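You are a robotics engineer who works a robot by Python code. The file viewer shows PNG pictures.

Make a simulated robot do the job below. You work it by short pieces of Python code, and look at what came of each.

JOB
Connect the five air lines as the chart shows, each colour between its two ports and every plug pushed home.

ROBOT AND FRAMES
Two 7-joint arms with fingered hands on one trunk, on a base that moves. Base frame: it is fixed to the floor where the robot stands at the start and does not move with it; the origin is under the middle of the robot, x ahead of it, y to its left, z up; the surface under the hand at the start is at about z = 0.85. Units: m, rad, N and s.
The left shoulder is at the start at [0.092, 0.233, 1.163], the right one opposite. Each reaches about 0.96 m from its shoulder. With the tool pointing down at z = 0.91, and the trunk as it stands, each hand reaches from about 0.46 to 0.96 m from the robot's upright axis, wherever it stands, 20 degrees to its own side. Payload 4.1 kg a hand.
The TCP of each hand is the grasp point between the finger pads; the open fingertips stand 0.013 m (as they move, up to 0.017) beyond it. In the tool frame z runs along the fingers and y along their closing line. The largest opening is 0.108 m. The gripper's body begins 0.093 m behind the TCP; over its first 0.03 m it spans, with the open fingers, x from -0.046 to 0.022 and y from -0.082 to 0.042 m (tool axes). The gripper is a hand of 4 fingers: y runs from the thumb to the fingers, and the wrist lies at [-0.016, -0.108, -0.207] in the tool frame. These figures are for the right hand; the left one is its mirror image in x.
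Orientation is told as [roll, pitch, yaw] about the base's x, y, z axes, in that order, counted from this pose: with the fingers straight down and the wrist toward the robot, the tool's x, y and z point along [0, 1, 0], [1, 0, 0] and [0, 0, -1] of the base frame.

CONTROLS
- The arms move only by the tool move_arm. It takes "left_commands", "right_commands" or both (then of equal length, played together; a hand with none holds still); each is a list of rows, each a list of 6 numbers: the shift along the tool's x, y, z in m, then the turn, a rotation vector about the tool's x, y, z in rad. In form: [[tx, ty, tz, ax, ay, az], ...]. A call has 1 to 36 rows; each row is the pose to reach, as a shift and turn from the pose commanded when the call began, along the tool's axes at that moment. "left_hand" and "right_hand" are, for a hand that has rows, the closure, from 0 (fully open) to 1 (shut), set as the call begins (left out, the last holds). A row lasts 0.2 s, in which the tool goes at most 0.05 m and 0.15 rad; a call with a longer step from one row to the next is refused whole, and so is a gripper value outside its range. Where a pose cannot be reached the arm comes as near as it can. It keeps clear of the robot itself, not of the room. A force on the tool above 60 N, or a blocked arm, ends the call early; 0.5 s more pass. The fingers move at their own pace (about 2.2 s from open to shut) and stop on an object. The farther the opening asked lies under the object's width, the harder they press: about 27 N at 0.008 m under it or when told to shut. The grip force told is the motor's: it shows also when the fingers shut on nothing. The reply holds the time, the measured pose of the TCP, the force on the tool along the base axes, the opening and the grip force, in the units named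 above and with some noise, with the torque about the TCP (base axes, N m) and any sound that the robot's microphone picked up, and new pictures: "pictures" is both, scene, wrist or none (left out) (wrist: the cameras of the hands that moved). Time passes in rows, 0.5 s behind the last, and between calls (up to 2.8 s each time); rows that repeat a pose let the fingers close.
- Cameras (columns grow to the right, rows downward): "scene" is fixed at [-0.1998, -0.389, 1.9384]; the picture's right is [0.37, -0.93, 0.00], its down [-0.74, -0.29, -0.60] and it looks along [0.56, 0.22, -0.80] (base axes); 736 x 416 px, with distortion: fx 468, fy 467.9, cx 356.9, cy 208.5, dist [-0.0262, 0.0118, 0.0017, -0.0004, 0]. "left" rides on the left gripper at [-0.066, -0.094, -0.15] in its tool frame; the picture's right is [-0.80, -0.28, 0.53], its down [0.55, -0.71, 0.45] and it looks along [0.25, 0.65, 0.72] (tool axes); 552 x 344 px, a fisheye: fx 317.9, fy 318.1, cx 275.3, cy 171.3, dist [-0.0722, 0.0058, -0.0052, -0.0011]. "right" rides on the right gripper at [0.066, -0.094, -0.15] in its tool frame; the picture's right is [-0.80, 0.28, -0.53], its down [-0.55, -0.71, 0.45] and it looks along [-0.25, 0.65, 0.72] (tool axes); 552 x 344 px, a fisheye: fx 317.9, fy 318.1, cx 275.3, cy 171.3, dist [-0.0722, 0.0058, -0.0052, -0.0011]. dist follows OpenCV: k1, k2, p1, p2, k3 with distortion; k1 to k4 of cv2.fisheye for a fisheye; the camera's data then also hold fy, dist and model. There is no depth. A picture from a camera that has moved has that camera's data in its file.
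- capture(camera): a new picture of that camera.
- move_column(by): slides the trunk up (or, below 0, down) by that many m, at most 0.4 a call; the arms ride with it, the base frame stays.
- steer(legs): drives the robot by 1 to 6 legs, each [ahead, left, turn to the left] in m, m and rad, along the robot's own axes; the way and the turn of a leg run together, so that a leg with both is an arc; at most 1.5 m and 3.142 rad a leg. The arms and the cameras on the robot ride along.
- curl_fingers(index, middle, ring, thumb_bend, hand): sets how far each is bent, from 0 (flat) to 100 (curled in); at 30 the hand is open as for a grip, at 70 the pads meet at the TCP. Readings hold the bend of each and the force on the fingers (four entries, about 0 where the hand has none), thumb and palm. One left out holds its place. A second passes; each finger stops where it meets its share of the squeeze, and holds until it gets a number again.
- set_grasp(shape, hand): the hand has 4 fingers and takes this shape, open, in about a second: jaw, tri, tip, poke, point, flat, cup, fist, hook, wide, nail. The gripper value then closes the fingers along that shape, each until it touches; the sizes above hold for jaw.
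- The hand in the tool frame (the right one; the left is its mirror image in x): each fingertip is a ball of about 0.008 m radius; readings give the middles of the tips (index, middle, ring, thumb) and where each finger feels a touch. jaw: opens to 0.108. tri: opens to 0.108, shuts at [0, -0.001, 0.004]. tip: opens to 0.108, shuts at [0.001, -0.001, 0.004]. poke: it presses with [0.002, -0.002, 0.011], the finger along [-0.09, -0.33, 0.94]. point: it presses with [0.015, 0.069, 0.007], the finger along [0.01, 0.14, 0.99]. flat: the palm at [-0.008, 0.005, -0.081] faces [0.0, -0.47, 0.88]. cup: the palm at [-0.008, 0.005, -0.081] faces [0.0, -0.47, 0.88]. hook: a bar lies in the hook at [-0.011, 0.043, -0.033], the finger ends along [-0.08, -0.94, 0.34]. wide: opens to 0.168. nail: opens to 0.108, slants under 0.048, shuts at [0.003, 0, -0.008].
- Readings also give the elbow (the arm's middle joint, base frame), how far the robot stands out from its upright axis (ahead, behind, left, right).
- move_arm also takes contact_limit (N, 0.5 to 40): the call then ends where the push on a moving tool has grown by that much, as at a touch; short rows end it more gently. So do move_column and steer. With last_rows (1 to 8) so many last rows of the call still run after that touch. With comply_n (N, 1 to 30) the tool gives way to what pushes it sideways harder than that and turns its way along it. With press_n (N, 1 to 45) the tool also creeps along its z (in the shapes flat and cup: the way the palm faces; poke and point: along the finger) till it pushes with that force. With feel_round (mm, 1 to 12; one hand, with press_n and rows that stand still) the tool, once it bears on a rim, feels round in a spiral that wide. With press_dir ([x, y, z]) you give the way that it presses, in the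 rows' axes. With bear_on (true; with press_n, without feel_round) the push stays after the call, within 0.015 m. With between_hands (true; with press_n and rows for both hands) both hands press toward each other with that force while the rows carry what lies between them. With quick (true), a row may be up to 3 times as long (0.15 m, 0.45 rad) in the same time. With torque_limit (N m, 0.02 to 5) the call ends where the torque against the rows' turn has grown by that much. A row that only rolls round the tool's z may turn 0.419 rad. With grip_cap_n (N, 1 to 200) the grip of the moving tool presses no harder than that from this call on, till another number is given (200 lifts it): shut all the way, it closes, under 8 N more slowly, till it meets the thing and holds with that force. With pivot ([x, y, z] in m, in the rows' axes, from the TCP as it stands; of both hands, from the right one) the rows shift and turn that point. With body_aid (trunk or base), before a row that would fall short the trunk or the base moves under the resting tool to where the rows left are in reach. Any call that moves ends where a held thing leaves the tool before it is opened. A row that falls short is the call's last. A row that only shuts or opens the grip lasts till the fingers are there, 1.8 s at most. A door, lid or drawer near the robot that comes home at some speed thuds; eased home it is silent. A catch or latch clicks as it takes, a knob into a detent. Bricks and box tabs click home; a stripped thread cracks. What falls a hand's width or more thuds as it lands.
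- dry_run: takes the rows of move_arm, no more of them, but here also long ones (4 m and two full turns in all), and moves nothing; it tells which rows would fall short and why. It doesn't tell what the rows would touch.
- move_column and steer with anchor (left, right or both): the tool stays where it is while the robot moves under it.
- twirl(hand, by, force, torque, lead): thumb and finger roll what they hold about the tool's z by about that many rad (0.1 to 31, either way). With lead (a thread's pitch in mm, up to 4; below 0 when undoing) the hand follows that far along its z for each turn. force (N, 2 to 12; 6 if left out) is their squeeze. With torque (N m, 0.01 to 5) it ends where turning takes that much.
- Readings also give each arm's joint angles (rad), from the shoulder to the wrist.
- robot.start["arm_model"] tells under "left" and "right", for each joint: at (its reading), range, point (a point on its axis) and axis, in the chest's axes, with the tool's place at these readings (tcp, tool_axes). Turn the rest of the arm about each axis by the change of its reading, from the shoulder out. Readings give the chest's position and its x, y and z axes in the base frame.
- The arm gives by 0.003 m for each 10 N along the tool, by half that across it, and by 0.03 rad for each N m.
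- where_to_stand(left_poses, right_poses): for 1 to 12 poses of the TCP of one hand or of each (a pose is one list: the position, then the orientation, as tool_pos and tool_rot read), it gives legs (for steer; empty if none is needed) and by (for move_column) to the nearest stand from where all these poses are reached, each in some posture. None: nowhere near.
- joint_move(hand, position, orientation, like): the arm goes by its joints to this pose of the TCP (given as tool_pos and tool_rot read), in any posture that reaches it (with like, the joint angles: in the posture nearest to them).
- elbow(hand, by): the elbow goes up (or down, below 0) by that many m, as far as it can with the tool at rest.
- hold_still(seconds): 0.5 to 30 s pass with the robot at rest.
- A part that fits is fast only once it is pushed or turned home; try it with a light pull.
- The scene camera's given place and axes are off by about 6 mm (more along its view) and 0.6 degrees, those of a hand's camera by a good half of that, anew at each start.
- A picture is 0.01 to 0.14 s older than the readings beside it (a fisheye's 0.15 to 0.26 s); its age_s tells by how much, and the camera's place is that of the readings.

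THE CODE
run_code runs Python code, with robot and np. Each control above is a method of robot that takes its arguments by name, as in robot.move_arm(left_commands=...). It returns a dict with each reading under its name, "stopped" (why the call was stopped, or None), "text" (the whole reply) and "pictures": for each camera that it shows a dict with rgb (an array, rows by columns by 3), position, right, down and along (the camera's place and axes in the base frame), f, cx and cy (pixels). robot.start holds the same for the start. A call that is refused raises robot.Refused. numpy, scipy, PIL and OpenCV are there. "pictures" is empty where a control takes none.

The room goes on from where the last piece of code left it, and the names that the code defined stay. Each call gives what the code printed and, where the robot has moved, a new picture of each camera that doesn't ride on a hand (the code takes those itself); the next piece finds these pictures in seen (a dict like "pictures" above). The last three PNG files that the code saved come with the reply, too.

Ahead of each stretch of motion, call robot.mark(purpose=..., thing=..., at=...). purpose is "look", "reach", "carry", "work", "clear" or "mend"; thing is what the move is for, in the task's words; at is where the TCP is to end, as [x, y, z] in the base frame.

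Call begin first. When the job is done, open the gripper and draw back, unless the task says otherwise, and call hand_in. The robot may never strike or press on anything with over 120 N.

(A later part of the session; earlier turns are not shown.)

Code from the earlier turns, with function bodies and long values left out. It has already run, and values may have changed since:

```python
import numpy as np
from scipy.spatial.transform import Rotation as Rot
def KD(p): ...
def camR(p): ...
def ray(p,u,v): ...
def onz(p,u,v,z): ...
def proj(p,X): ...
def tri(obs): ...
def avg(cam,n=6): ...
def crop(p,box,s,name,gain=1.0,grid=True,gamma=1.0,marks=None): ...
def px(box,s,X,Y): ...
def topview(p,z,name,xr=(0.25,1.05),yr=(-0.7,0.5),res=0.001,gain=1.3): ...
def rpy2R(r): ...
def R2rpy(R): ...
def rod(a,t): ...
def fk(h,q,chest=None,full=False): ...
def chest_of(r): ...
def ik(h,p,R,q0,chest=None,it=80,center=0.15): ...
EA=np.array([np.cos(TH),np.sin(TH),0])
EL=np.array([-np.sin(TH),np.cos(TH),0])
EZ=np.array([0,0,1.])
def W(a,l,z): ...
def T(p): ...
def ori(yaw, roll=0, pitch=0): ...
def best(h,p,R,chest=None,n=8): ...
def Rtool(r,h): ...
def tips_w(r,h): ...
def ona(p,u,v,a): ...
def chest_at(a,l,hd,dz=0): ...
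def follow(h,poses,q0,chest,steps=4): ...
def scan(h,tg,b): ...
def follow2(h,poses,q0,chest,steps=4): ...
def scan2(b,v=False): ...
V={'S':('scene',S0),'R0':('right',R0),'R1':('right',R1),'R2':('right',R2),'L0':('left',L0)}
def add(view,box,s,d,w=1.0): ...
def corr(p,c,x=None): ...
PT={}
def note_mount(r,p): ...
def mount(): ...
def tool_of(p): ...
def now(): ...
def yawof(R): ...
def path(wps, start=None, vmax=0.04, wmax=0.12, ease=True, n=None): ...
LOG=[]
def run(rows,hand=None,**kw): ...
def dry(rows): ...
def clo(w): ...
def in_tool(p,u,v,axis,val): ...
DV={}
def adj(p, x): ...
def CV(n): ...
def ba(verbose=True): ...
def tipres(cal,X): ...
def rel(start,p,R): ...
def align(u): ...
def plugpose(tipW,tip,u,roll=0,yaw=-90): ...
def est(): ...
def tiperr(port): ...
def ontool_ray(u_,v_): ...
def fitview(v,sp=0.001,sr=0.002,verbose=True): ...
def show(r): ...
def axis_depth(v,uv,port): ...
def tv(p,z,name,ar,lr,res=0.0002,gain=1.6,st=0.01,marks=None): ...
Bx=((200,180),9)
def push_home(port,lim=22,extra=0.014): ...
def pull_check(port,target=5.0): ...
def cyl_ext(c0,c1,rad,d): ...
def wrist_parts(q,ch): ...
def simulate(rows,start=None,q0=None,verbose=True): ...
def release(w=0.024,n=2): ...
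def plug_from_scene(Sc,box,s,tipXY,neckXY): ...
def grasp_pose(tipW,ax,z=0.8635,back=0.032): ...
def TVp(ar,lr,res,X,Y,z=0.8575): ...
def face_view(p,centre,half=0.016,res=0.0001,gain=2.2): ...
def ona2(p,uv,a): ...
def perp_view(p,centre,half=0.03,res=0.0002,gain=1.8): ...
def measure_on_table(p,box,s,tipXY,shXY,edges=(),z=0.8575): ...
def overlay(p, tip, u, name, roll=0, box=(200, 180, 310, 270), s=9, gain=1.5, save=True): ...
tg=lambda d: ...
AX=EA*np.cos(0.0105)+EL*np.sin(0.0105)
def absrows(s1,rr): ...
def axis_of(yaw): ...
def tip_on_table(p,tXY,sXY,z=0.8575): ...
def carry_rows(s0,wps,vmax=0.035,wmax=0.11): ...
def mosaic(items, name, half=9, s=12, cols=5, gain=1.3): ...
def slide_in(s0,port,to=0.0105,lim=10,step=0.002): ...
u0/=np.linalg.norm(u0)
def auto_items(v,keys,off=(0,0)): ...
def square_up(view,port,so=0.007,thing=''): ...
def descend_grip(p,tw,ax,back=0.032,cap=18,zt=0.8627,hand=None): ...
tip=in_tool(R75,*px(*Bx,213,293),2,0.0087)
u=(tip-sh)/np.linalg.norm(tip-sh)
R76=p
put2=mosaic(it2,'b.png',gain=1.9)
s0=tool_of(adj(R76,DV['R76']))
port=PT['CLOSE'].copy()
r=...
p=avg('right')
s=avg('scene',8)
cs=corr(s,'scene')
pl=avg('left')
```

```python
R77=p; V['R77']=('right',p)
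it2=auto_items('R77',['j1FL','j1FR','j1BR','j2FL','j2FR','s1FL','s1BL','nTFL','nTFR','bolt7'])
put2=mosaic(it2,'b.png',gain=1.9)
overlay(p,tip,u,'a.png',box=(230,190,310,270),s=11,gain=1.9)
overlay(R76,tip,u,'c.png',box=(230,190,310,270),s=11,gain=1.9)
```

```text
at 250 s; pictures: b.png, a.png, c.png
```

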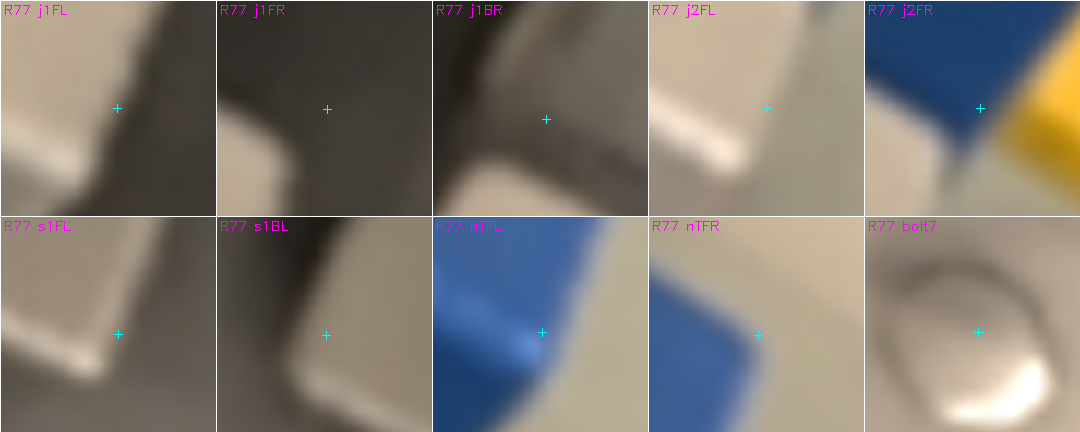

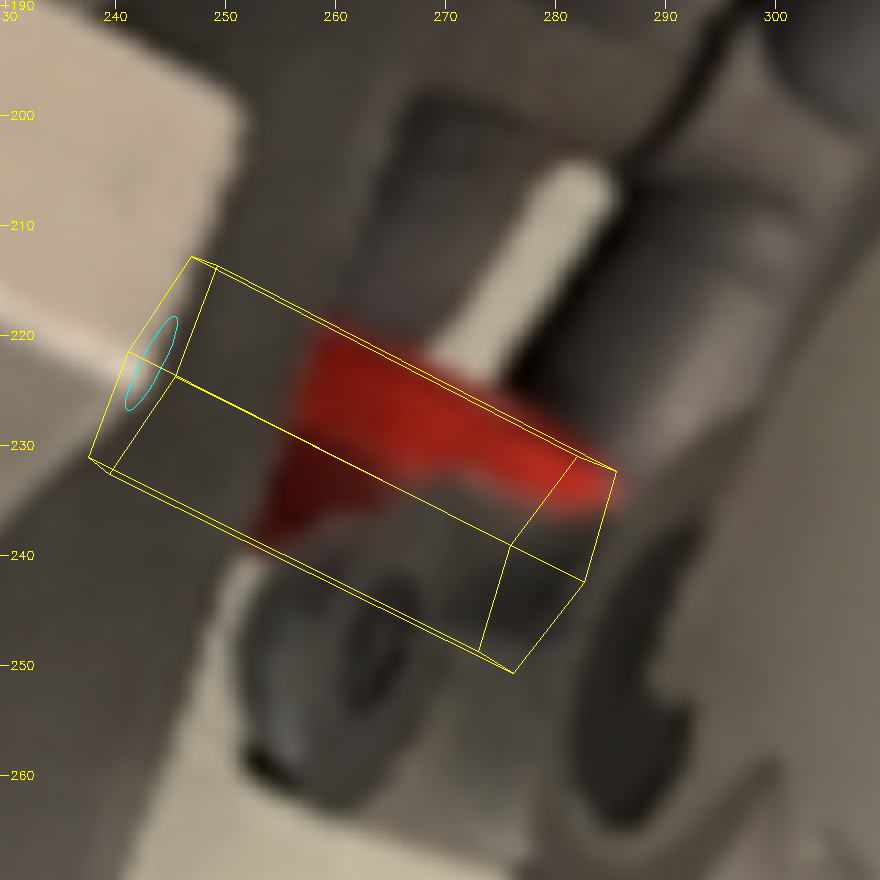

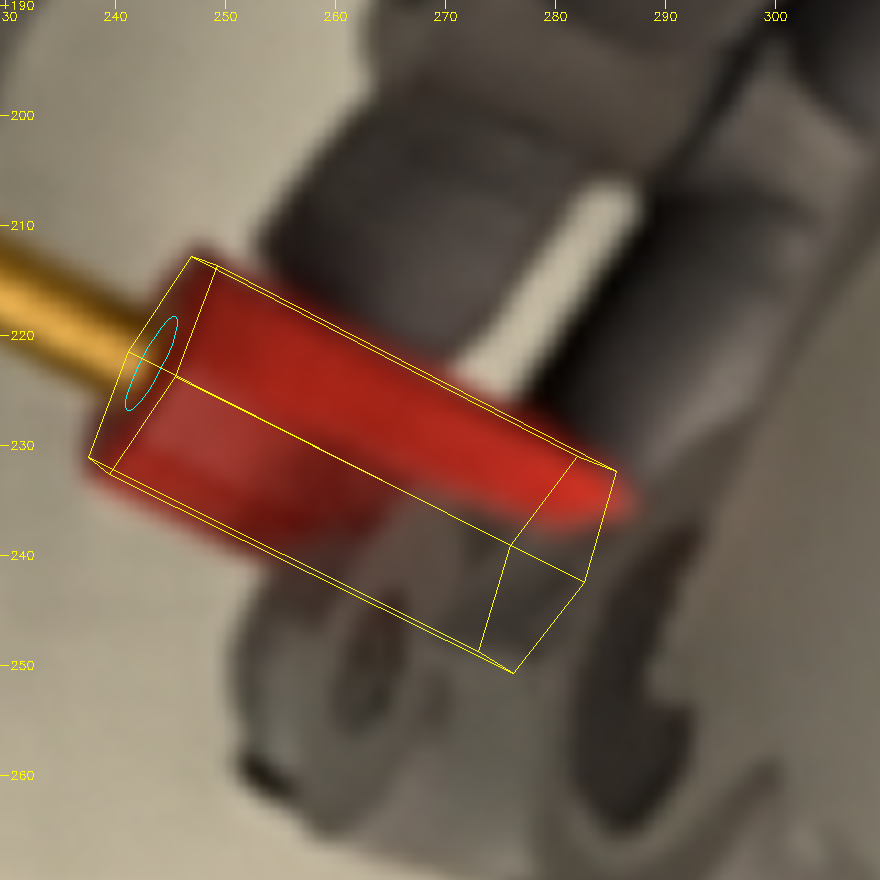

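```python
put2([(72,165),(272,170),(494,178),(728,160),(928,150),(88,363),(305,375),(532,347),(742,352),(962,340)],0.7)
s0=fitview('R77'); print(T(s0[0]+s0[1]@tip-port)*1000)
```

```text
R77 dv [-0.3 -1.1  1.3] [ 0.0017 -0.0011 -0.0002] rms 0.3
[12.1519 -0.1123 -0.2517]
at 250 s; pictures: none, as the robot has not moved
```

```python
tw=W(0.308,0.324,0.8575); ax=axis_of(7)
gp,Rg,yw=grasp_pose(tw,ax); hov=gp+0.03*EZ
s0=est()
wps=[(s0[0]+0.026*EZ-0.004*EA,s0[1]),(W(0.54,-0.10,0.955),ori(-80,1.5,4)),(W(0.39,0.18,0.95),ori(-25,1.5,4)),(hov+0.013*EZ+0.005*EA-0.006*EL,ori(4,1.5,4)),(hov,Rg)]
rows=path(wps,start=s0,vmax=0.04,wmax=0.12)
o=simulate(rows); d=dry(rows+[rel(s0,gp,Rg)]); print(np.round(o,3))
print(robot.where_to_stand(right_poses=[np.r_[gp,Rot.from_matrix(Rg@rpy2R([0,0,0]).T).as_euler('xyz')].tolist()])['text'])
```

```text
max a of wrist 0.667 (last 0.299), min margin 0.00, max err 0.0636, elbow min l -0.22, last q [ 1.74  0.41 -2.05  2.51 -2.35  1.65 -0.12] fe [0.2314 0.3418 1.0971]
20 rows; right hand would fall short: row 9, 10, 11, 12, 13, 14, 15, 16, 17, 18, 19, 20 (row 9: joint 4 at its end (1 is at the shoulder); short by 0.018 m and 0.052 rad; the last pose is in reach with the trunk moved by 0.05 m; with body_aid the robot looks for a place from which the rows are in reach)
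right fingertips at the last pose, as now bent (base frame): [[0.415, 0.148, 0.862], [0.411, 0.129, 0.861], [0.389, 0.109, 0.934], [0.39, 0.145, 0.863]]
[[ 0.667  0.634  0.     0.342 -0.208  1.329  0.607 -0.084  1.164]
 [ 0.646  0.602  0.     0.323 -0.217  1.337  0.586 -0.075  1.183]
 [ 0.614  0.501  0.     0.31  -0.222  1.342  0.554 -0.045  1.192]
 [ 0.586  0.382  0.     0.307 -0.223  1.343  0.527 -0.017  1.192]
 [ 0.56   0.275  0.     0.311 -0.221  1.342  0.502  0.012  1.192]
 [ 0.535  0.177  0.     0.323 -0.216  1.339  0.478  0.043  1.191]
 [ 0.511  0.091  0.     0.342 -0.207  1.334  0.455  0.075  1.19 ]
 [ 0.489  0.016  0.     0.367 -0.192  1.327  0.433  0.108  1.188]
 [ 0.482  0.     0.017  0.397 -0.17   1.318  0.425  0.138  1.185]
 [ 0.477  0.     0.034  0.428 -0.141  1.308  0.419  0.171  1.181]
 [ 0.467  0.     0.046  0.458 -0.105  1.3    0.408  0.204  1.177]
 [ 0.452  0.     0.054  0.484 -0.062  1.296  0.393  0.237  1.172]
 [ 0.433  0.     0.061  0.504 -0.014  1.296  0.373  0.268  1.167]
 [ 0.407  0.     0.064  0.519  0.042  1.297  0.347  0.296  1.159]
 [ 0.375  0.     0.062  0.525  0.102  1.297  0.317  0.32   1.147]
 [ 0.342  0.     0.058  0.522  0.16   1.297  0.286  0.336  1.134]
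 [ 0.314  0.     0.052  0.512  0.211  1.296  0.258  0.344  1.119]
 [ 0.304  0.     0.048  0.501  0.245  1.297  0.241  0.344  1.107]
 [ 0.299  0.     0.043  0.491  0.267  1.296  0.231  0.342  1.097]]
legs: []
by: 0.1
at 250 s; pictures: scene
```

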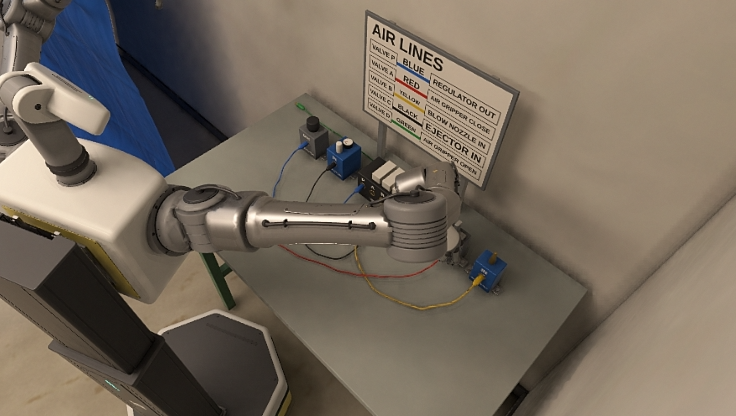

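```python
def sim_abs(poses,dz=0,q0=None,dxy=(0,0),verbose=False):
    ch=chest_of(LOG[-1]); q=np.array(LOG[-1]['right_joint angles']); p0,R0_=now()
    pf,Rf=fk('right',q,ch); off=R0_.T@(p0-pf); ch=(ch[0]+dz*EZ+dxy[0]*EA+dxy[1]*EL,ch[1]); out=[]
    if q0 is not None: q=np.array(q0)
    for p,R in poses:
        q,e,er,mg,el=ik('right',p-R@off,R,q,ch,24,center=0.05)
        pp,RR,w,fe,a6,a7,pts=wrist_parts(q,ch); n6=(fe-w)/np.linalg.norm(fe-w); sh=R@off
        amax=max(cyl_ext(w,fe+0.042*n6,0.043,EA),cyl_ext(w-0.05*a7,w+0.06*a7,0.042,EA))+sh@EA
        out.append((amax,mg,e+0.1*er,*T(el),*T(fe+sh),*q))
    return np.array(out)
def seq(start,wps,**k): return absrows(start,path(wps,start=start,**k))
np.set_printoptions(linewidth=220)
s0=est()
A1=seq(s0,[(s0[0]+0.026*EZ-0.004*EA,s0[1]),(W(0.55,-0.08,0.95),ori(-86,1.5,4)),(W(0.43,0.22,0.935),ori(-45,1.5,4)),(W(0.33,0.295,0.905),ori(0,1.5,4)),(hov,Rg),(gp,Rg)])
peA,ReA=plugpose(PT['A']-0.055*EA,tip,u0,roll=1.5,yaw=-78); pfA=plugpose(PT['A']+0.015*EA,tip,u0,roll=1.5,yaw=-89.4)
A2=seq((gp,Rg),[(gp+0.02*EZ,Rg),(W(0.41,0.25,0.94),ori(-40,1.5,4)),(W(0.505,0.125,0.935),ori(-74,1.5,4)),(peA,ReA),pfA])
gg,Rgg,_=grasp_pose(W(0.741,0.622,0.8575),axis_of(0))
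A3=seq(pfA,[(pfA[0]+0.03*EZ,pfA[1]),(W(0.53,0.33,0.98),ori(-55,1.5,4)),(W(0.58,0.56,0.98),ori(-15,1.5,4)),(gg+0.04*EZ,Rgg),(gg,Rgg)])
for dz in (0.05,0.1,0.13,0.16,0.2):
    o=sim_abs(A1+A2+A3,dz); n1,n2=len(A1),len(A1)+len(A2)
    print(dz,[(round(x[:,1].min(),2),round(x[:,2].max(),4),round(x[:,0].max(),3)) for x in (o[:n1],o[n1:n2],o[n2:])],np.round(o[n1-1,9:],2),np.round(o[-1,9:],2))
```

```text
0.05 [(np.float64(0.0), np.float64(0.0089), np.float64(0.67)), (np.float64(0.0), np.float64(0.0), np.float64(0.678)), (np.float64(0.36), np.float64(0.0), np.float64(0.749))] [ 1.59  0.28 -2.22  2.47 -2.52  1.64 -0.06] [ 1.4   0.19 -1.68  0.4  -1.85  0.86 -1.96]
0.1 [(np.float64(0.08), np.float64(0.0), np.float64(0.673)), (np.float64(0.1), np.float64(0.0), np.float64(0.678)), (np.float64(0.0), np.float64(0.0363), np.float64(0.747))] [ 1.47  0.27 -2.27  2.36 -2.61  1.63 -0.1 ] [ 1.3  -0.01 -1.55  0.03 -1.83  0.74 -2.22]
0.13 [(np.float64(0.15), np.float64(0.0), np.float64(0.674)), (np.float64(0.17), np.float64(0.0), np.float64(0.678)), (np.float64(0.0), np.float64(0.1002), np.float64(0.743))] [ 1.41  0.27 -2.3   2.29 -2.66  1.62 -0.13] [ 1.28 -0.07 -1.32  0.03 -2.02  0.67 -2.27]
0.16 [(np.float64(0.15), np.float64(0.0), np.float64(0.675)), (np.float64(0.18), np.float64(0.0), np.float64(0.678)), (np.float64(0.0), np.float64(0.1569), np.float64(0.735))] [ 1.34  0.26 -2.31  2.21 -2.71  1.6  -0.16] [ 1.09  0.05 -0.57  0.33 -2.86  0.85 -2.08]
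0.2 [(np.float64(0.1), np.float64(0.0), np.float64(0.676)), (np.float64(0.12), np.float64(0.0), np.float64(0.678)), (np.float64(0.0), np.float64(0.1791), np.float64(0.709))] [ 1.26  0.26 -2.33  2.1  -2.77  1.56 -0.19] [ 1.16 -0.04 -0.38  0.03 -2.86  0.66 -2.14]
at 250 s; pictures: none, as the robot has not moved
```

```python
robot.mark(purpose='clear',thing='red plug in AIR GRIPPER CLOSE',at=(est()[0]+0.115*EZ-0.008*EA).tolist())
f=T(LOG[-1]['right_wrist_force'])[0]; s0=est(); b=s0[0]+f/2150*EA*0.5
r=run([rel(s0,b,s0[1])]*3+[rel(s0,b-0.004*EA+0.005*EZ,s0[1]),rel(s0,b-0.009*EA+0.014*EZ,s0[1])],clo(0.023))
r=robot.move_column(by=0.11); LOG.append(r); show(r); print(r['chest position'])
p=avg('right'); R78=p; crop(p,(0,0,552,344),2,'c.png',gain=1.5)
s=avg('scene',8); cs=corr(s,'scene')
tv(cs,0.8575,'a.png',(0.18,0.80),(-0.35,0.68),res=0.0009,st=0.05,gain=1.4)
```

```text
t 251.9 stopped  | T [ 0.5851 -0.1508  0.9205] yaw -91.3 tilt [1.8 4.9 0.1] F(a,l,z) [ 0.5 -0.3 -0.3]  w 0.0247 grip 0.1 ff [0.0, 0.0, 0.0, 0.1, 0.0, 0.0] q [1.323, 1.817, -1.829, 1.789, -1.929, 1.36, -0.74] elbow [ 0.34 -0.21  1.33]
   right joints allow a turn about the tool's z of [4.189, -1.571]
t 253.7 stopped  | T [ 0.5865 -0.1515  1.0302] yaw -91.3 tilt [1.8 4.8 0.1] F(a,l,z) [-0.7 -0.3 -0.2]  w 0.0247 grip 0.1 ff [0.1, 0.0, 0.1, 0.0, 0.0, 0.1] q [1.311, 1.813, -1.822, 1.787, -1.929, 1.356, -0.738] elbow [ 0.34 -0.21  1.44]
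[0.0895, 0.2738, 1.3324]
at 254 s; pictures: scene, c.png, a.png
```

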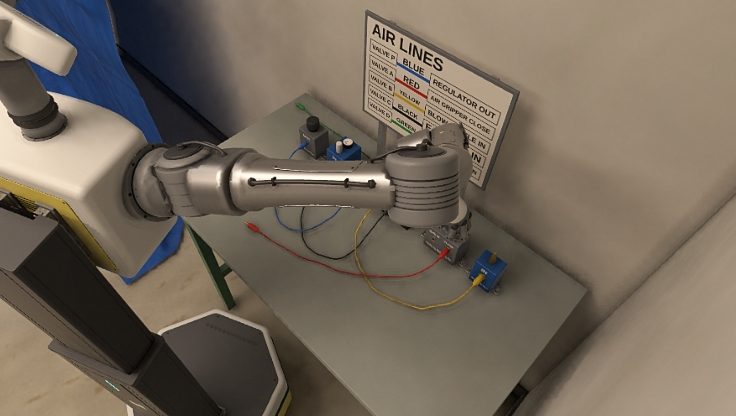

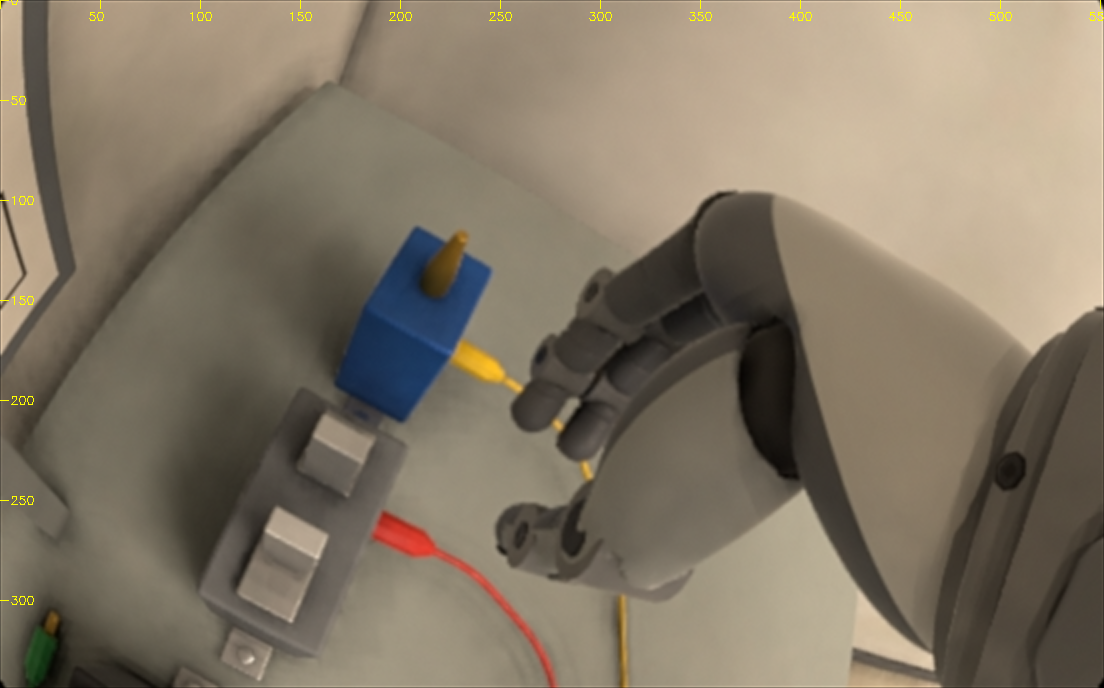

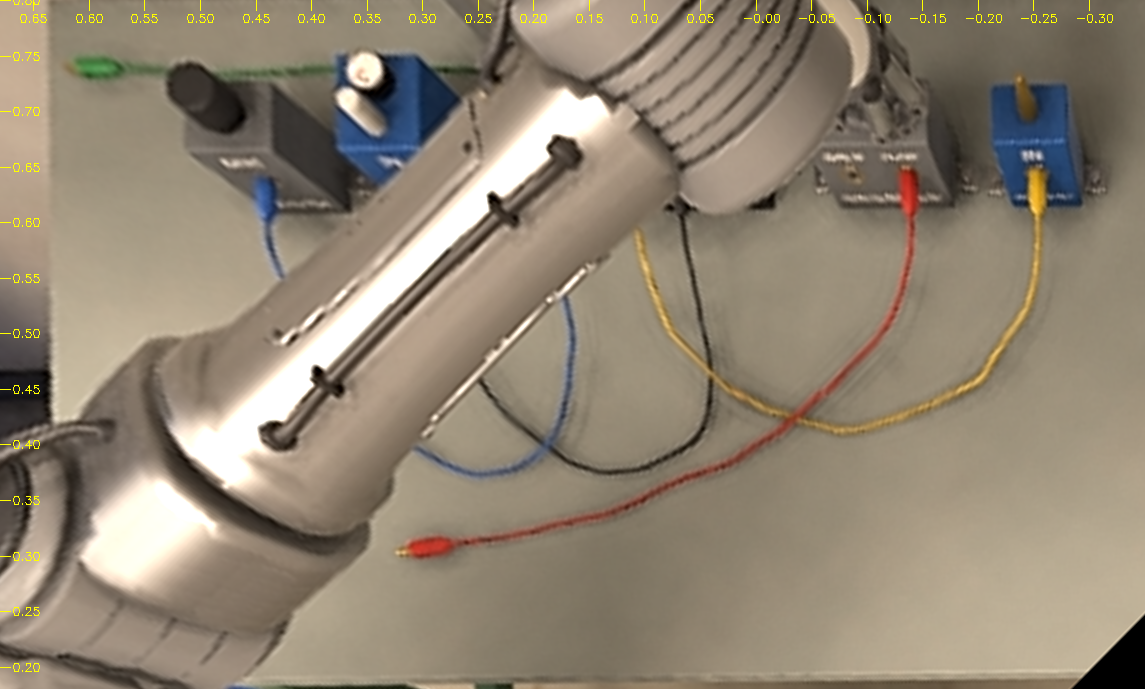

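```python
tv(cs,0.8575,'b.png',(0.27,0.35),(0.23,0.35),res=0.00015,gain=1.4)
tw=W(0.304,0.324,0.8575); ax=axis_of(7)
gp,Rg,yw=grasp_pose(tw,ax); hov=gp+0.02*EZ
s0=est()
wps=[(W(0.555,-0.05,0.985),ori(-86,1.5,4)),(W(0.44,0.21,0.935),ori(-48,1.5,4)),(W(0.33,0.29,0.905),ori(-2,1.5,4)),(hov,Rg)]
rows=path(wps,start=s0,vmax=0.04,wmax=0.12)
o=simulate(rows); d=dry(rows+[rel(s0,gp,Rg)]); print(np.round(np.c_[o,[T(a[0]) for a in absrows(s0,rows)]],3))
```

```text
max a of wrist 0.658 (last 0.279), min margin 0.12, max err 0.0000, elbow min l -0.20, last q [ 1.4   0.36 -2.17  2.39 -2.63  1.71 -0.22] fe [0.2144 0.3139 1.1037]
23 rows; every row is in reach
right fingertips at the last pose, as now bent (base frame): [[0.421, 0.146, 0.86], [0.416, 0.128, 0.859], [0.386, 0.114, 0.922], [0.381, 0.147, 0.862]]
[[ 0.658  0.638  0.     0.349 -0.204  1.436  0.597 -0.067  1.257  0.582 -0.135  1.022]
 [ 0.65   0.618  0.     0.367 -0.195  1.428  0.591 -0.032  1.239  0.573 -0.104  1.006]
 [ 0.641  0.592  0.     0.384 -0.184  1.418  0.583  0.004  1.224  0.563 -0.073  0.993]
 [ 0.628  0.546  0.     0.401 -0.171  1.408  0.571  0.04   1.211  0.552 -0.042  0.983]
 [ 0.608  0.483  0.     0.418 -0.157  1.398  0.554  0.078  1.201  0.54  -0.008  0.975]
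 [ 0.586  0.427  0.     0.438 -0.137  1.386  0.534  0.118  1.192  0.527  0.028  0.967]
 [ 0.565  0.382  0.     0.458 -0.113  1.372  0.514  0.158  1.184  0.513  0.065  0.961]
 [ 0.544  0.348  0.     0.477 -0.084  1.358  0.491  0.197  1.176  0.498  0.102  0.955]
 [ 0.523  0.325  0.     0.494 -0.051  1.344  0.469  0.233  1.169  0.483  0.136  0.949]
 [ 0.502  0.31   0.     0.507 -0.019  1.332  0.445  0.263  1.163  0.468  0.167  0.944]
 [ 0.481  0.296  0.     0.516  0.012  1.322  0.422  0.288  1.157  0.454  0.192  0.939]
 [ 0.459  0.28   0.     0.521  0.039  1.314  0.4    0.304  1.152  0.439  0.211  0.935]
 [ 0.436  0.255  0.     0.524  0.063  1.31   0.376  0.315  1.148  0.425  0.226  0.931]
 [ 0.413  0.231  0.     0.526  0.088  1.306  0.353  0.324  1.145  0.41   0.241  0.927]
 [ 0.39   0.209  0.     0.526  0.113  1.303  0.33   0.33   1.143  0.396  0.254  0.924]
 [ 0.367  0.188  0.     0.525  0.137  1.301  0.309  0.334  1.14   0.381  0.266  0.921]
 [ 0.345  0.168  0.     0.522  0.16   1.298  0.288  0.336  1.137  0.367  0.276  0.918]
 [ 0.323  0.148  0.     0.518  0.183  1.295  0.268  0.335  1.133  0.352  0.284  0.914]
 [ 0.302  0.129  0.     0.513  0.204  1.29   0.249  0.33   1.128  0.337  0.289  0.908]
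 [ 0.29   0.115  0.     0.506  0.223  1.283  0.231  0.323  1.12   0.323  0.291  0.9  ]
 [ 0.282  0.118  0.     0.499  0.236  1.274  0.22   0.317  1.109  0.313  0.292  0.889]
 [ 0.279  0.122  0.     0.496  0.245  1.27   0.214  0.314  1.104  0.309  0.292  0.884]]
at 254 s; pictures: scene, b.png
```

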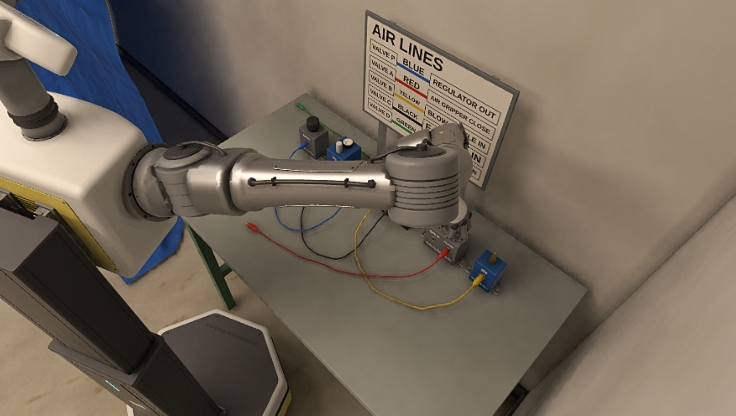

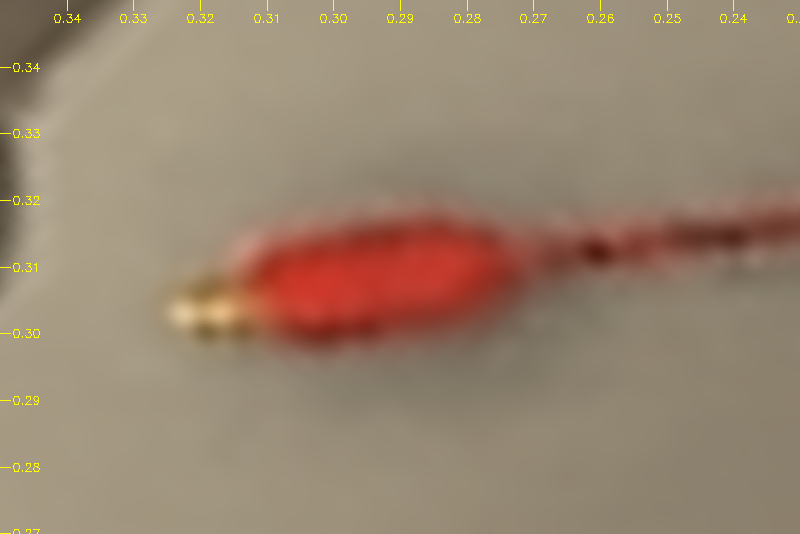

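```python
tw=W(0.304,0.3235,0.8575); ax=axis_of(8)
gp,Rg,yw=grasp_pose(tw,ax); hov=gp+0.02*EZ
wps[-1]=(hov,Rg); rows=path(wps,start=s0,vmax=0.04,wmax=0.12)
robot.mark(purpose='reach',thing='red air line plug (second end)',at=gp.tolist())
r=run(rows)
p=avg('right'); R79=p; V['R79']=('right',p); c=corr(p,'right')
crop(p,(0,0,552,344),2,'a.png',gain=1.3); crop(p,(190,190,300,290),9,'b.png',gain=1.5,marks=[proj(c,np.array([tw,tw-0.014*ax,tw-0.0493*ax]))[i] for i in range(3)])
```

```text
t 259.1 stopped  | T [0.3093 0.2906 0.884 ] yaw 7.8 tilt [1.7 3.8 0.1] F(a,l,z) [ 0.6  0.1 -0.7]  w 0.0247 grip 0.0 ff [0.0, 0.0, 0.0, 0.1, 0.0, 0.1] q [1.363, 0.389, -2.147, 2.403, -2.66, 1.74, -0.281] elbow [0.5  0.23 1.26]
   right joints allow a turn about the tool's z of [5.76, -0.349]
at 259 s; pictures: scene, a.png, b.png
```

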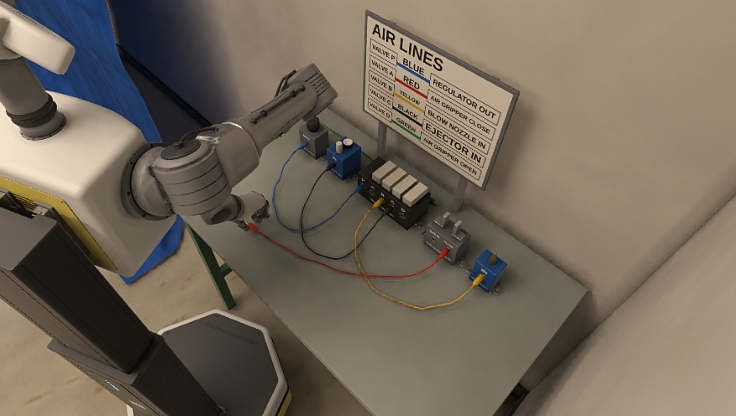

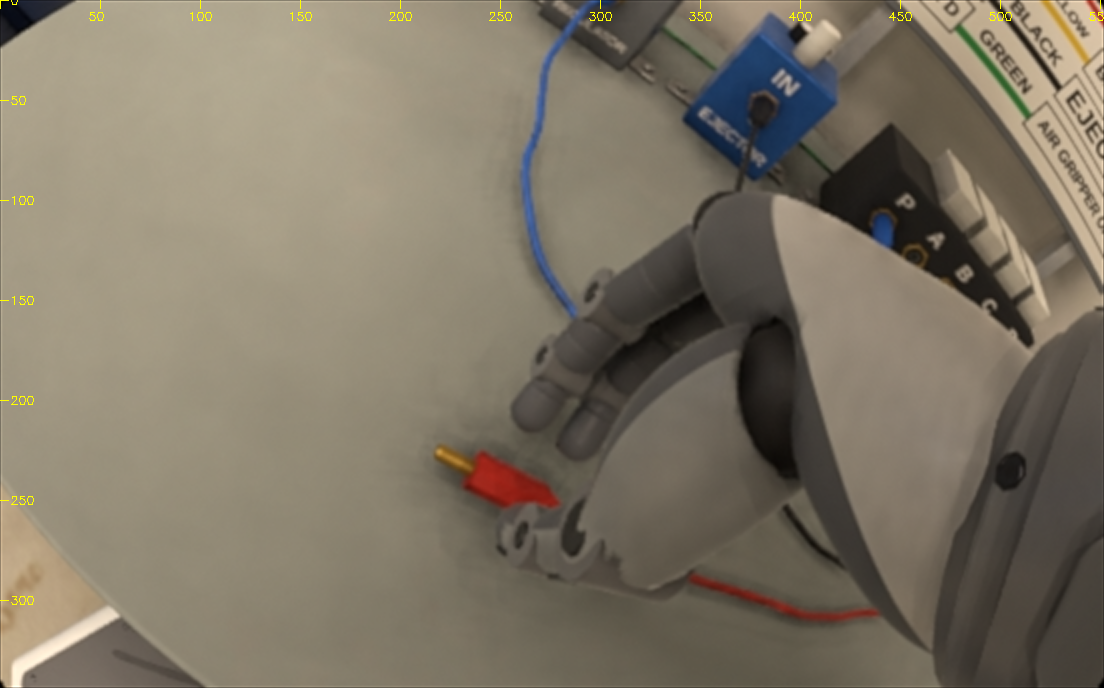

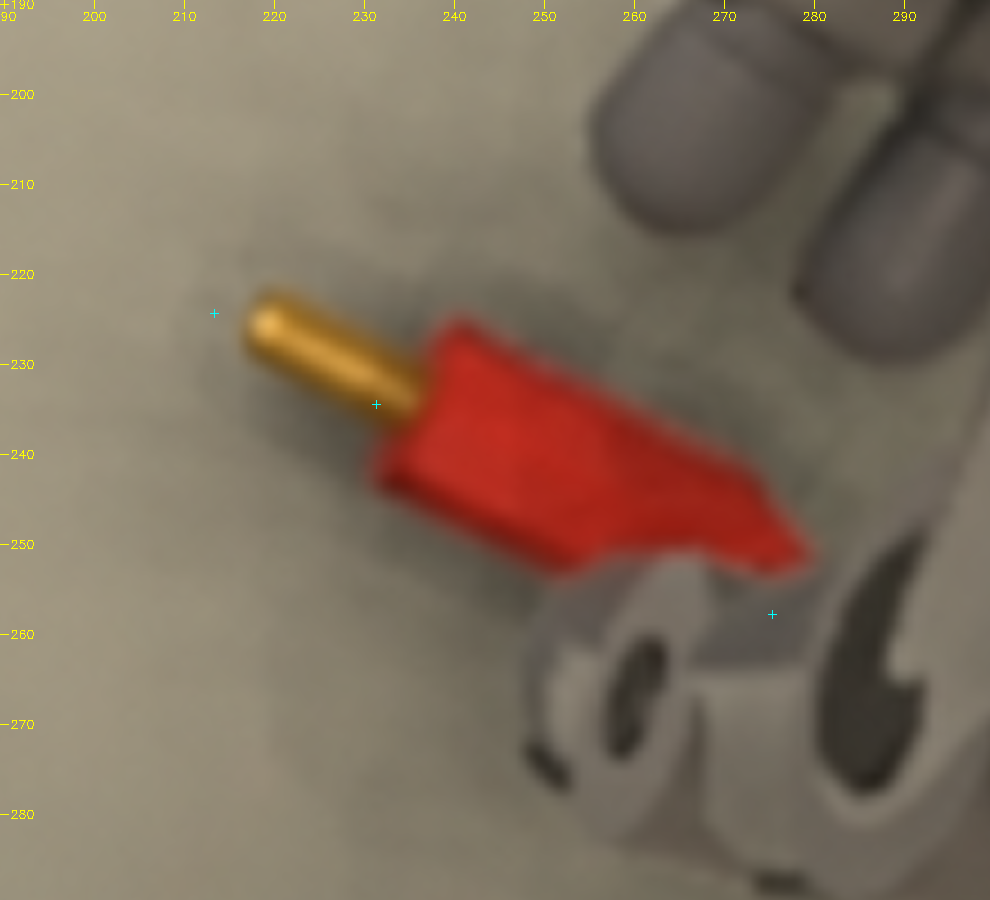

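```python
tw,ax=measure_on_table(R79,(190,190),9,(255,318),(416,403),edges=[((460,313),(750,467)),((375,487),(560,580))])
print(T(tw))
r=descend_grip(R79,tw,ax)
p=avg('right'); R80=p; crop(p,(200,180,310,270),9,'b.png',gain=1.6)
```

```text
stem 0.0138 yaws [np.float64(9.5), np.float64(8.9), np.float64(9.5)]
[0.3057 0.3207 0.8575]
grasp [0.3115 0.2888 0.8635] 9.10322543824184 shift [  2.5481  -3.2934 -22.2051]
t 260.6 stopped  | T [0.3128 0.2901 0.8631] yaw 9.3 tilt [1.2 4.  0. ] F(a,l,z) [1.  0.9 4.7]  w 0.0246 grip 0.0 ff [0.0, 5.7, 0.0, 0.0, 0.1, 0.0] q [1.335, 0.38, -2.197, 2.36, -2.728, 1.716, -0.293] elbow [0.5  0.23 1.25]
   right_touch [None, [-0.0148, 0.0157, 0.0119], None, None]
   right joints allow a turn about the tool's z of [5.76, -0.349]
t 262.5 stopped  | T [0.3108 0.289  0.8631] yaw 9.3 tilt [1.3 4.  0. ] F(a,l,z) [-0.7 -0.9  2.1] ('mean', array([-0.12, -0.32,  1.18])) w 0.0105 grip 18.3 ff [9.3, 6.4, 0.0, 0.1, 15.4, 0.0] q [1.335, 0.382, -2.197, 2.36, -2.728, 1.71, -0.293] elbow [0.5  0.22 1.25]
   right_touch [[0.0085, 0.0048, 0.005], [-0.0077, 0.0062, 0.0031], None, [0.0007, -0.008, 0.0031]]
   right joints allow a turn about the tool's z of [5.76, -0.349]
[[0.0086, 0.0107, 0.0034], [-0.01, 0.011, 0.0026], [-0.027, -0.0076, -0.0681], [0.0004, -0.0128, 0.0023]]
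at 262 s; pictures: scene, b.png
```

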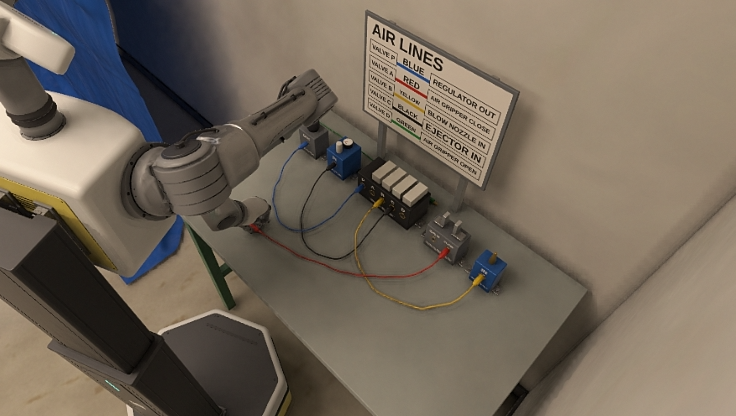

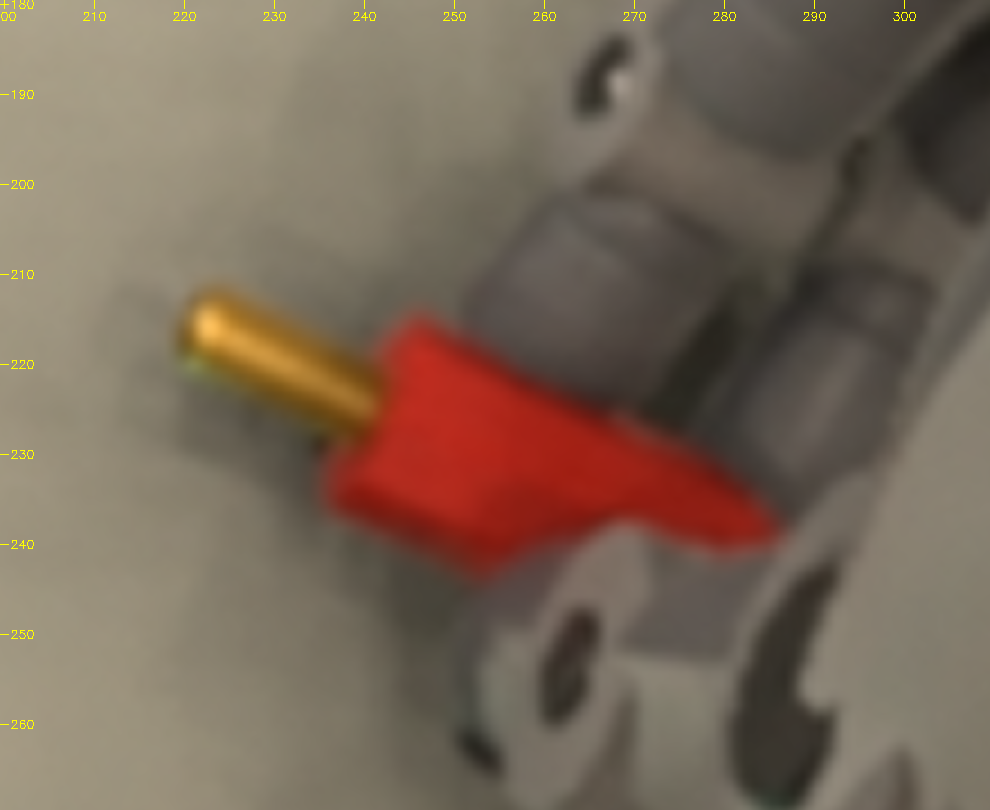

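```python
tip,u=tip_on_table(R80,(195,322),(368,408))
port=PT['A'].copy(); s0=est()
pe,Re=plugpose(port-0.055*EA,tip+[0,-0.0005,0.001],u0,roll=1.5,yaw=-79)
wps=[(s0[0]+0.02*EZ+0.004*EA,ori(7,1.5,4)),(W(0.40,0.255,0.935),ori(-36,1.5,4)),(W(0.485,0.155,0.955),ori(-68,1.5,4)),(W(0.518,0.118,0.93),ori(-78,1.5,4)),(pe,Re)]
rows=carry_rows(s0,wps); o=simulate(rows); d=dry(rows)
assert 'every row' in d['text']
robot.mark(purpose='carry',thing='red air line plug to VALVE A',at=pe.tolist())
r=run(rows); print(r['right_fingertips'])
p=avg('right'); R81=p; V['R81']=('right',p); c=corr(p,'right')
crop(p,(0,0,552,344),2,'a.png',gain=1.5,marks=[proj(c,PT[k][None])[0] for k in 'PABCD']); overlay(p,tip,u,'b.png',gain=1.5)
```

```text
tip [ 0.0322 -0.0034  0.008 ] sh [ 0.0191 -0.0026  0.007 ] len 0.0131591453373971 u [ 0.9954 -0.0614  0.0739] dz 0.0001582871601610858
max a of wrist 0.589 (last 0.589), min margin 0.12, max err 0.0000, elbow min l -0.02, last q [ 1.36  1.11 -1.99  1.9  -1.97  1.42 -0.09] fe [0.5405 0.2143 1.1241]
20 rows; every row is in reach
right fingertips at the last pose, as now bent (base frame): [[0.533, -0.125, 0.904], [0.514, -0.121, 0.903], [0.496, -0.1, 0.973], [0.53, -0.1, 0.906]]
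t 267.7 stopped  | T [0.5284 0.1132 0.9068] yaw -79.4 tilt [1.5 4.6 0.1] F(a,l,z) [-0.1  0.2  0.6]  w 0.0098 grip 18.1 ff [8.4, 6.5, 0.0, 0.1, 14.4, 0.1] q [1.292, 1.136, -1.89, 1.922, -2.005, 1.485, -0.101] elbow [ 0.5  -0.04  1.34]
   right_touch [[0.0087, 0.0061, 0.0037], [-0.0071, 0.0053, 0.0038], None, [0.0008, -0.008, 0.0037]]
   right joints allow a turn about the tool's z of [6.109, -1.222]
[[0.0086, 0.0107, 0.0034], [-0.0096, 0.0112, 0.0033], [-0.0273, -0.005, -0.0713], [0.0004, -0.0128, 0.0023]]
at 268 s; pictures: scene, a.png, b.png
```

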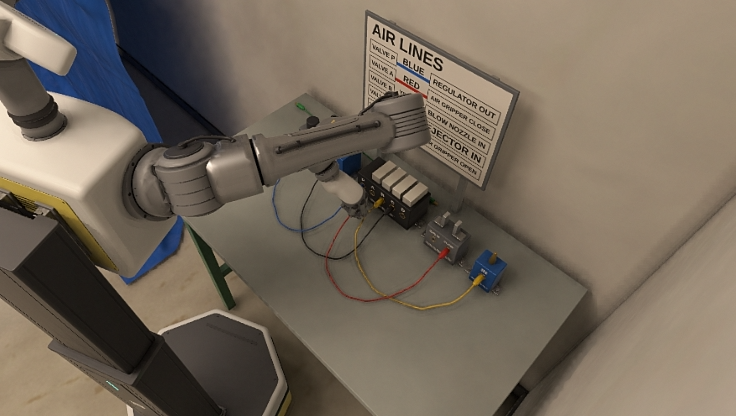

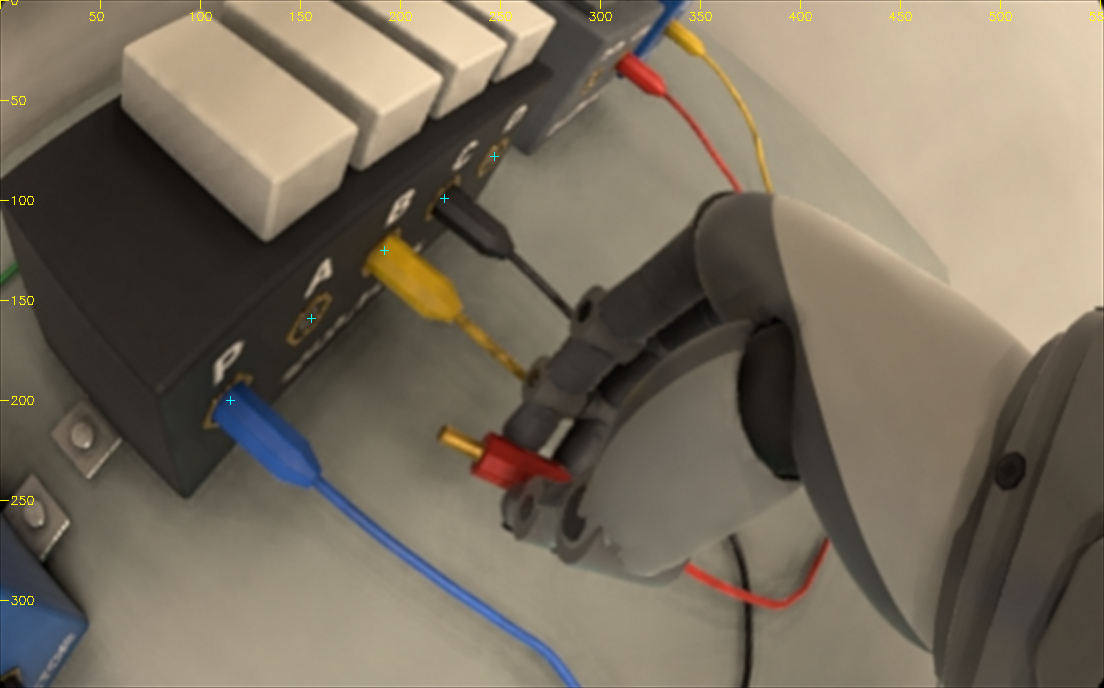

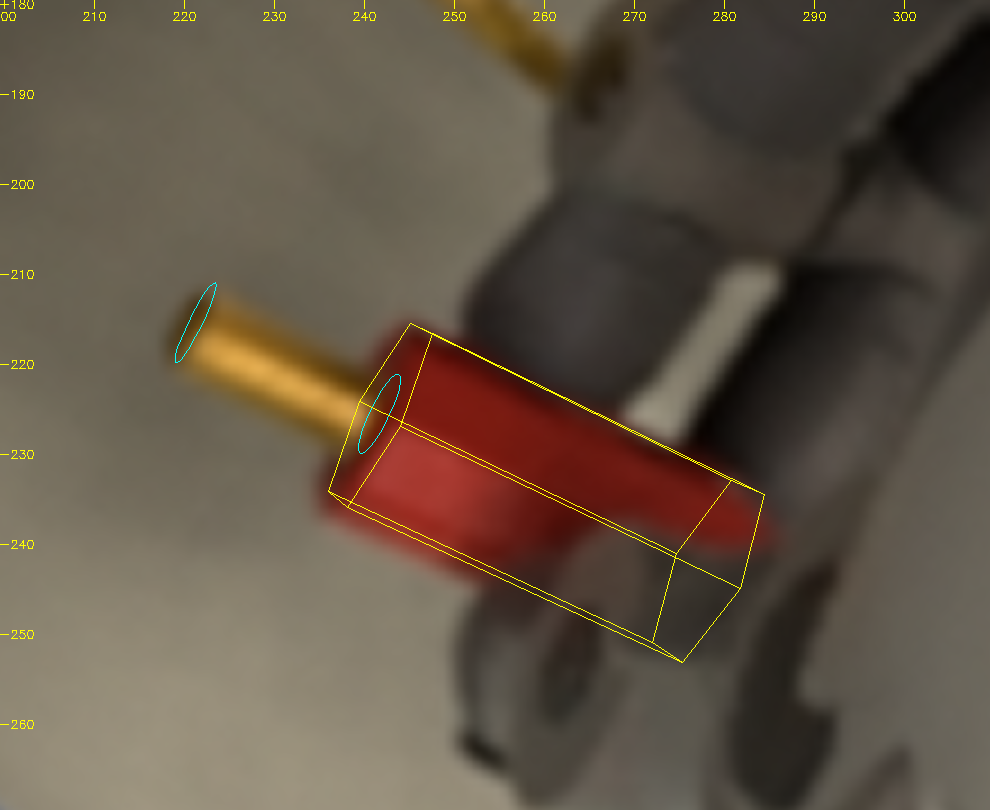

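```python
it=auto_items('R81',['A','P','D'],(-1,0.5))
put1=mosaic(it,'a.png',half=18,s=9,cols=3,gain=2.4)
it2=auto_items('R81',['aFR','bFR','dFR','bbFL','vBFL','vT1','bolt3','bolt4','b3a','b4a'],(-1,0.5))
put2=mosaic(it2,'b.png',gain=1.7)
crop(R81,(170,60,280,170),9,'c.png',gain=2.2)
```

```text
at 268 s; pictures: a.png, b.png, c.png
```

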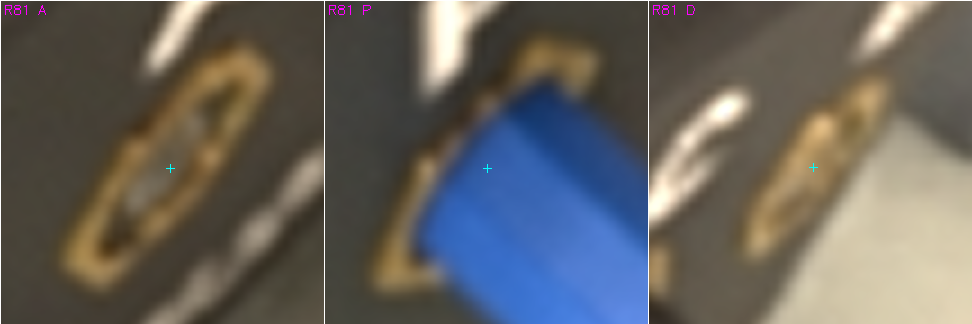

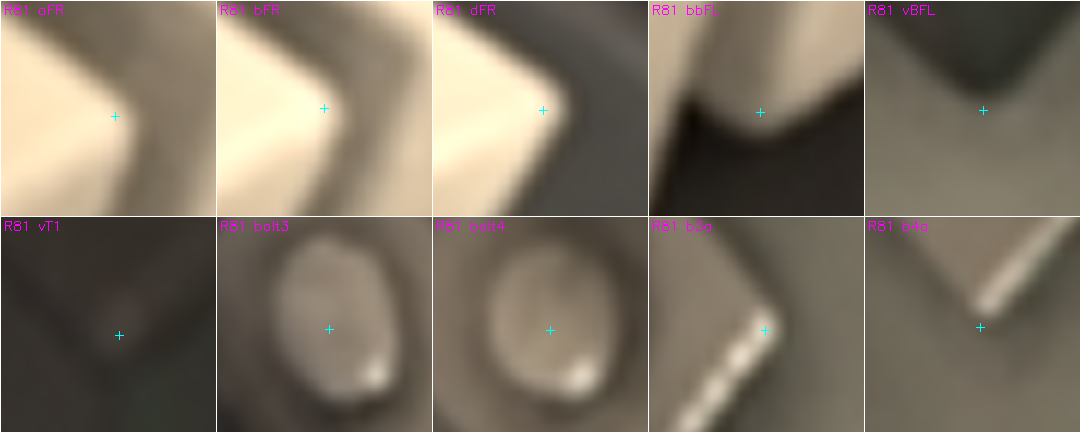

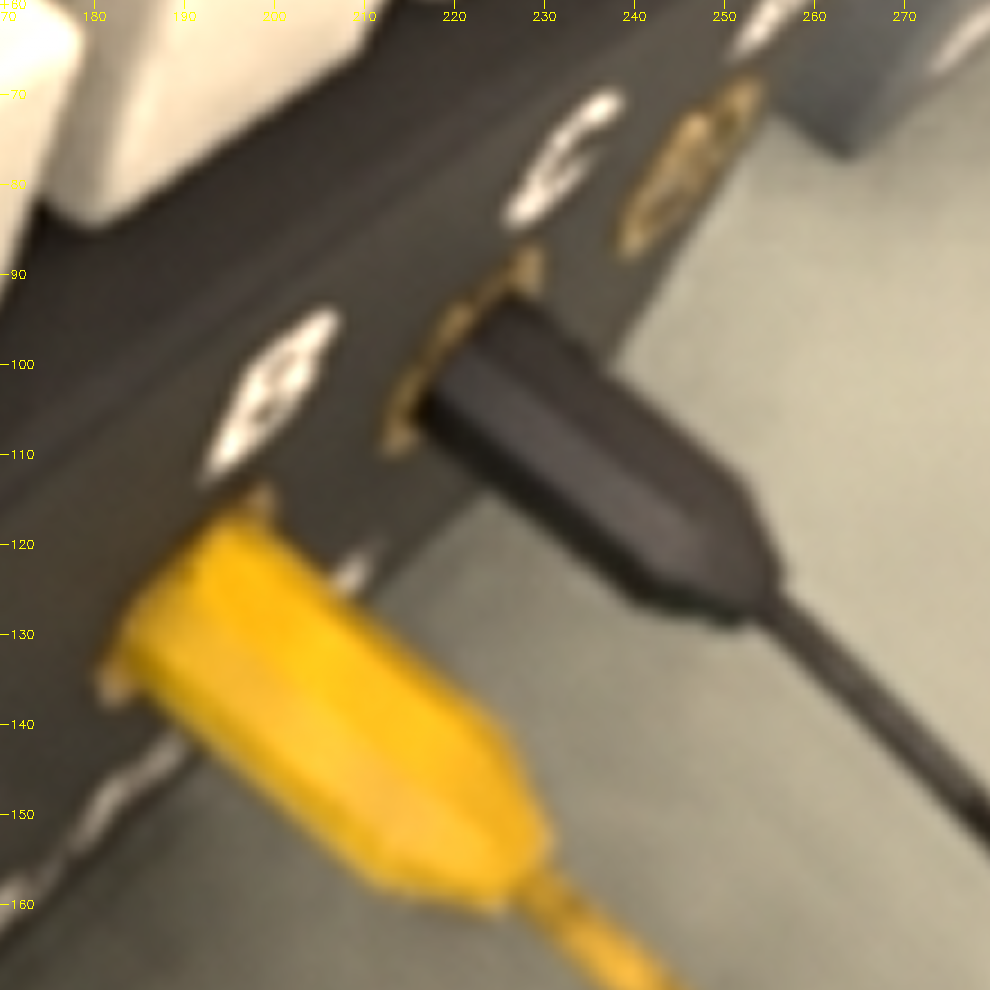

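```python
put1([(166,166),(486,168),(818,168)],1.0)
put2([(108,122),(320,108),(547,103),(760,116),(984,106),(120,330),(335,318),(553,322),(780,322),(987,322)],0.7)
s0=fitview('R81')
tip=in_tool(R81,*px(*Bx,189,328),2,0.0086); sh=in_tool(R81,*px(*Bx,365,413),2,0.0075); print(tip,sh)
u=(tip-sh)/np.linalg.norm(tip-sh); u[1]=-0.05; u/=np.linalg.norm(u); print(u)
port=W(0.6131,0.1220,0.9022)
r=square_up('R81',port,thing='red air line plug to VALVE A')
p=avg('right'); R82=p; V['R82']=('right',p); c=corr(p,'right')
overlay(p,tip,u,'a.png',box=(170,170,290,280),s=8,gain=1.6)
it2=auto_items('R82',['aFR','bFR','dFR','bBL','bBR','cBL','vTFR','vT1','vBFL','bolt4','b4a','b4b'])
put2=mosaic(it2,'b.png',gain=1.7)
```

```text
R81 dv [-0.4 -0.5  0.6] [ 0.0005 -0.0003  0.0012] rms 0.21
[ 0.0323 -0.0037  0.0086] [ 0.019  -0.0028  0.0075]
[ 0.9953 -0.0501  0.0826]
max a of wrist 0.659 (last 0.659), min margin 0.51, max err 0.0000, elbow min l -0.03, last q [ 1.28  1.1  -1.82  1.7  -1.85  1.5  -0.13] fe [0.6085 0.2138 1.1255]
t 269.4 stopped  | T [0.5726 0.1194 0.9077] yaw -92.1 tilt [1.7 4.4 0.1] F(a,l,z) [-1.1  0.7  0.8]  w 0.0103 grip 18.2 ff [8.3, 6.2, 0.0, 0.1, 14.1, 0.1] q [1.278, 1.11, -1.829, 1.703, -1.848, 1.491, -0.136] elbow [ 0.5  -0.03  1.34]
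   right_touch [[0.0091, 0.0039, 0.0041], [-0.0073, 0.0061, 0.0048], None, [0.0008, -0.0078, 0.0042]]
   right joints allow a turn about the tool's z of [6.109, -1.571]
[-7.9 -0.1 -0.9]
[[0.0094, 0.01, 0.004], [-0.0096, 0.0112, 0.0033], [-0.0273, -0.005, -0.0713], [0.0004, -0.0128, 0.0023]]
at 269 s; pictures: scene, a.png, b.png
```

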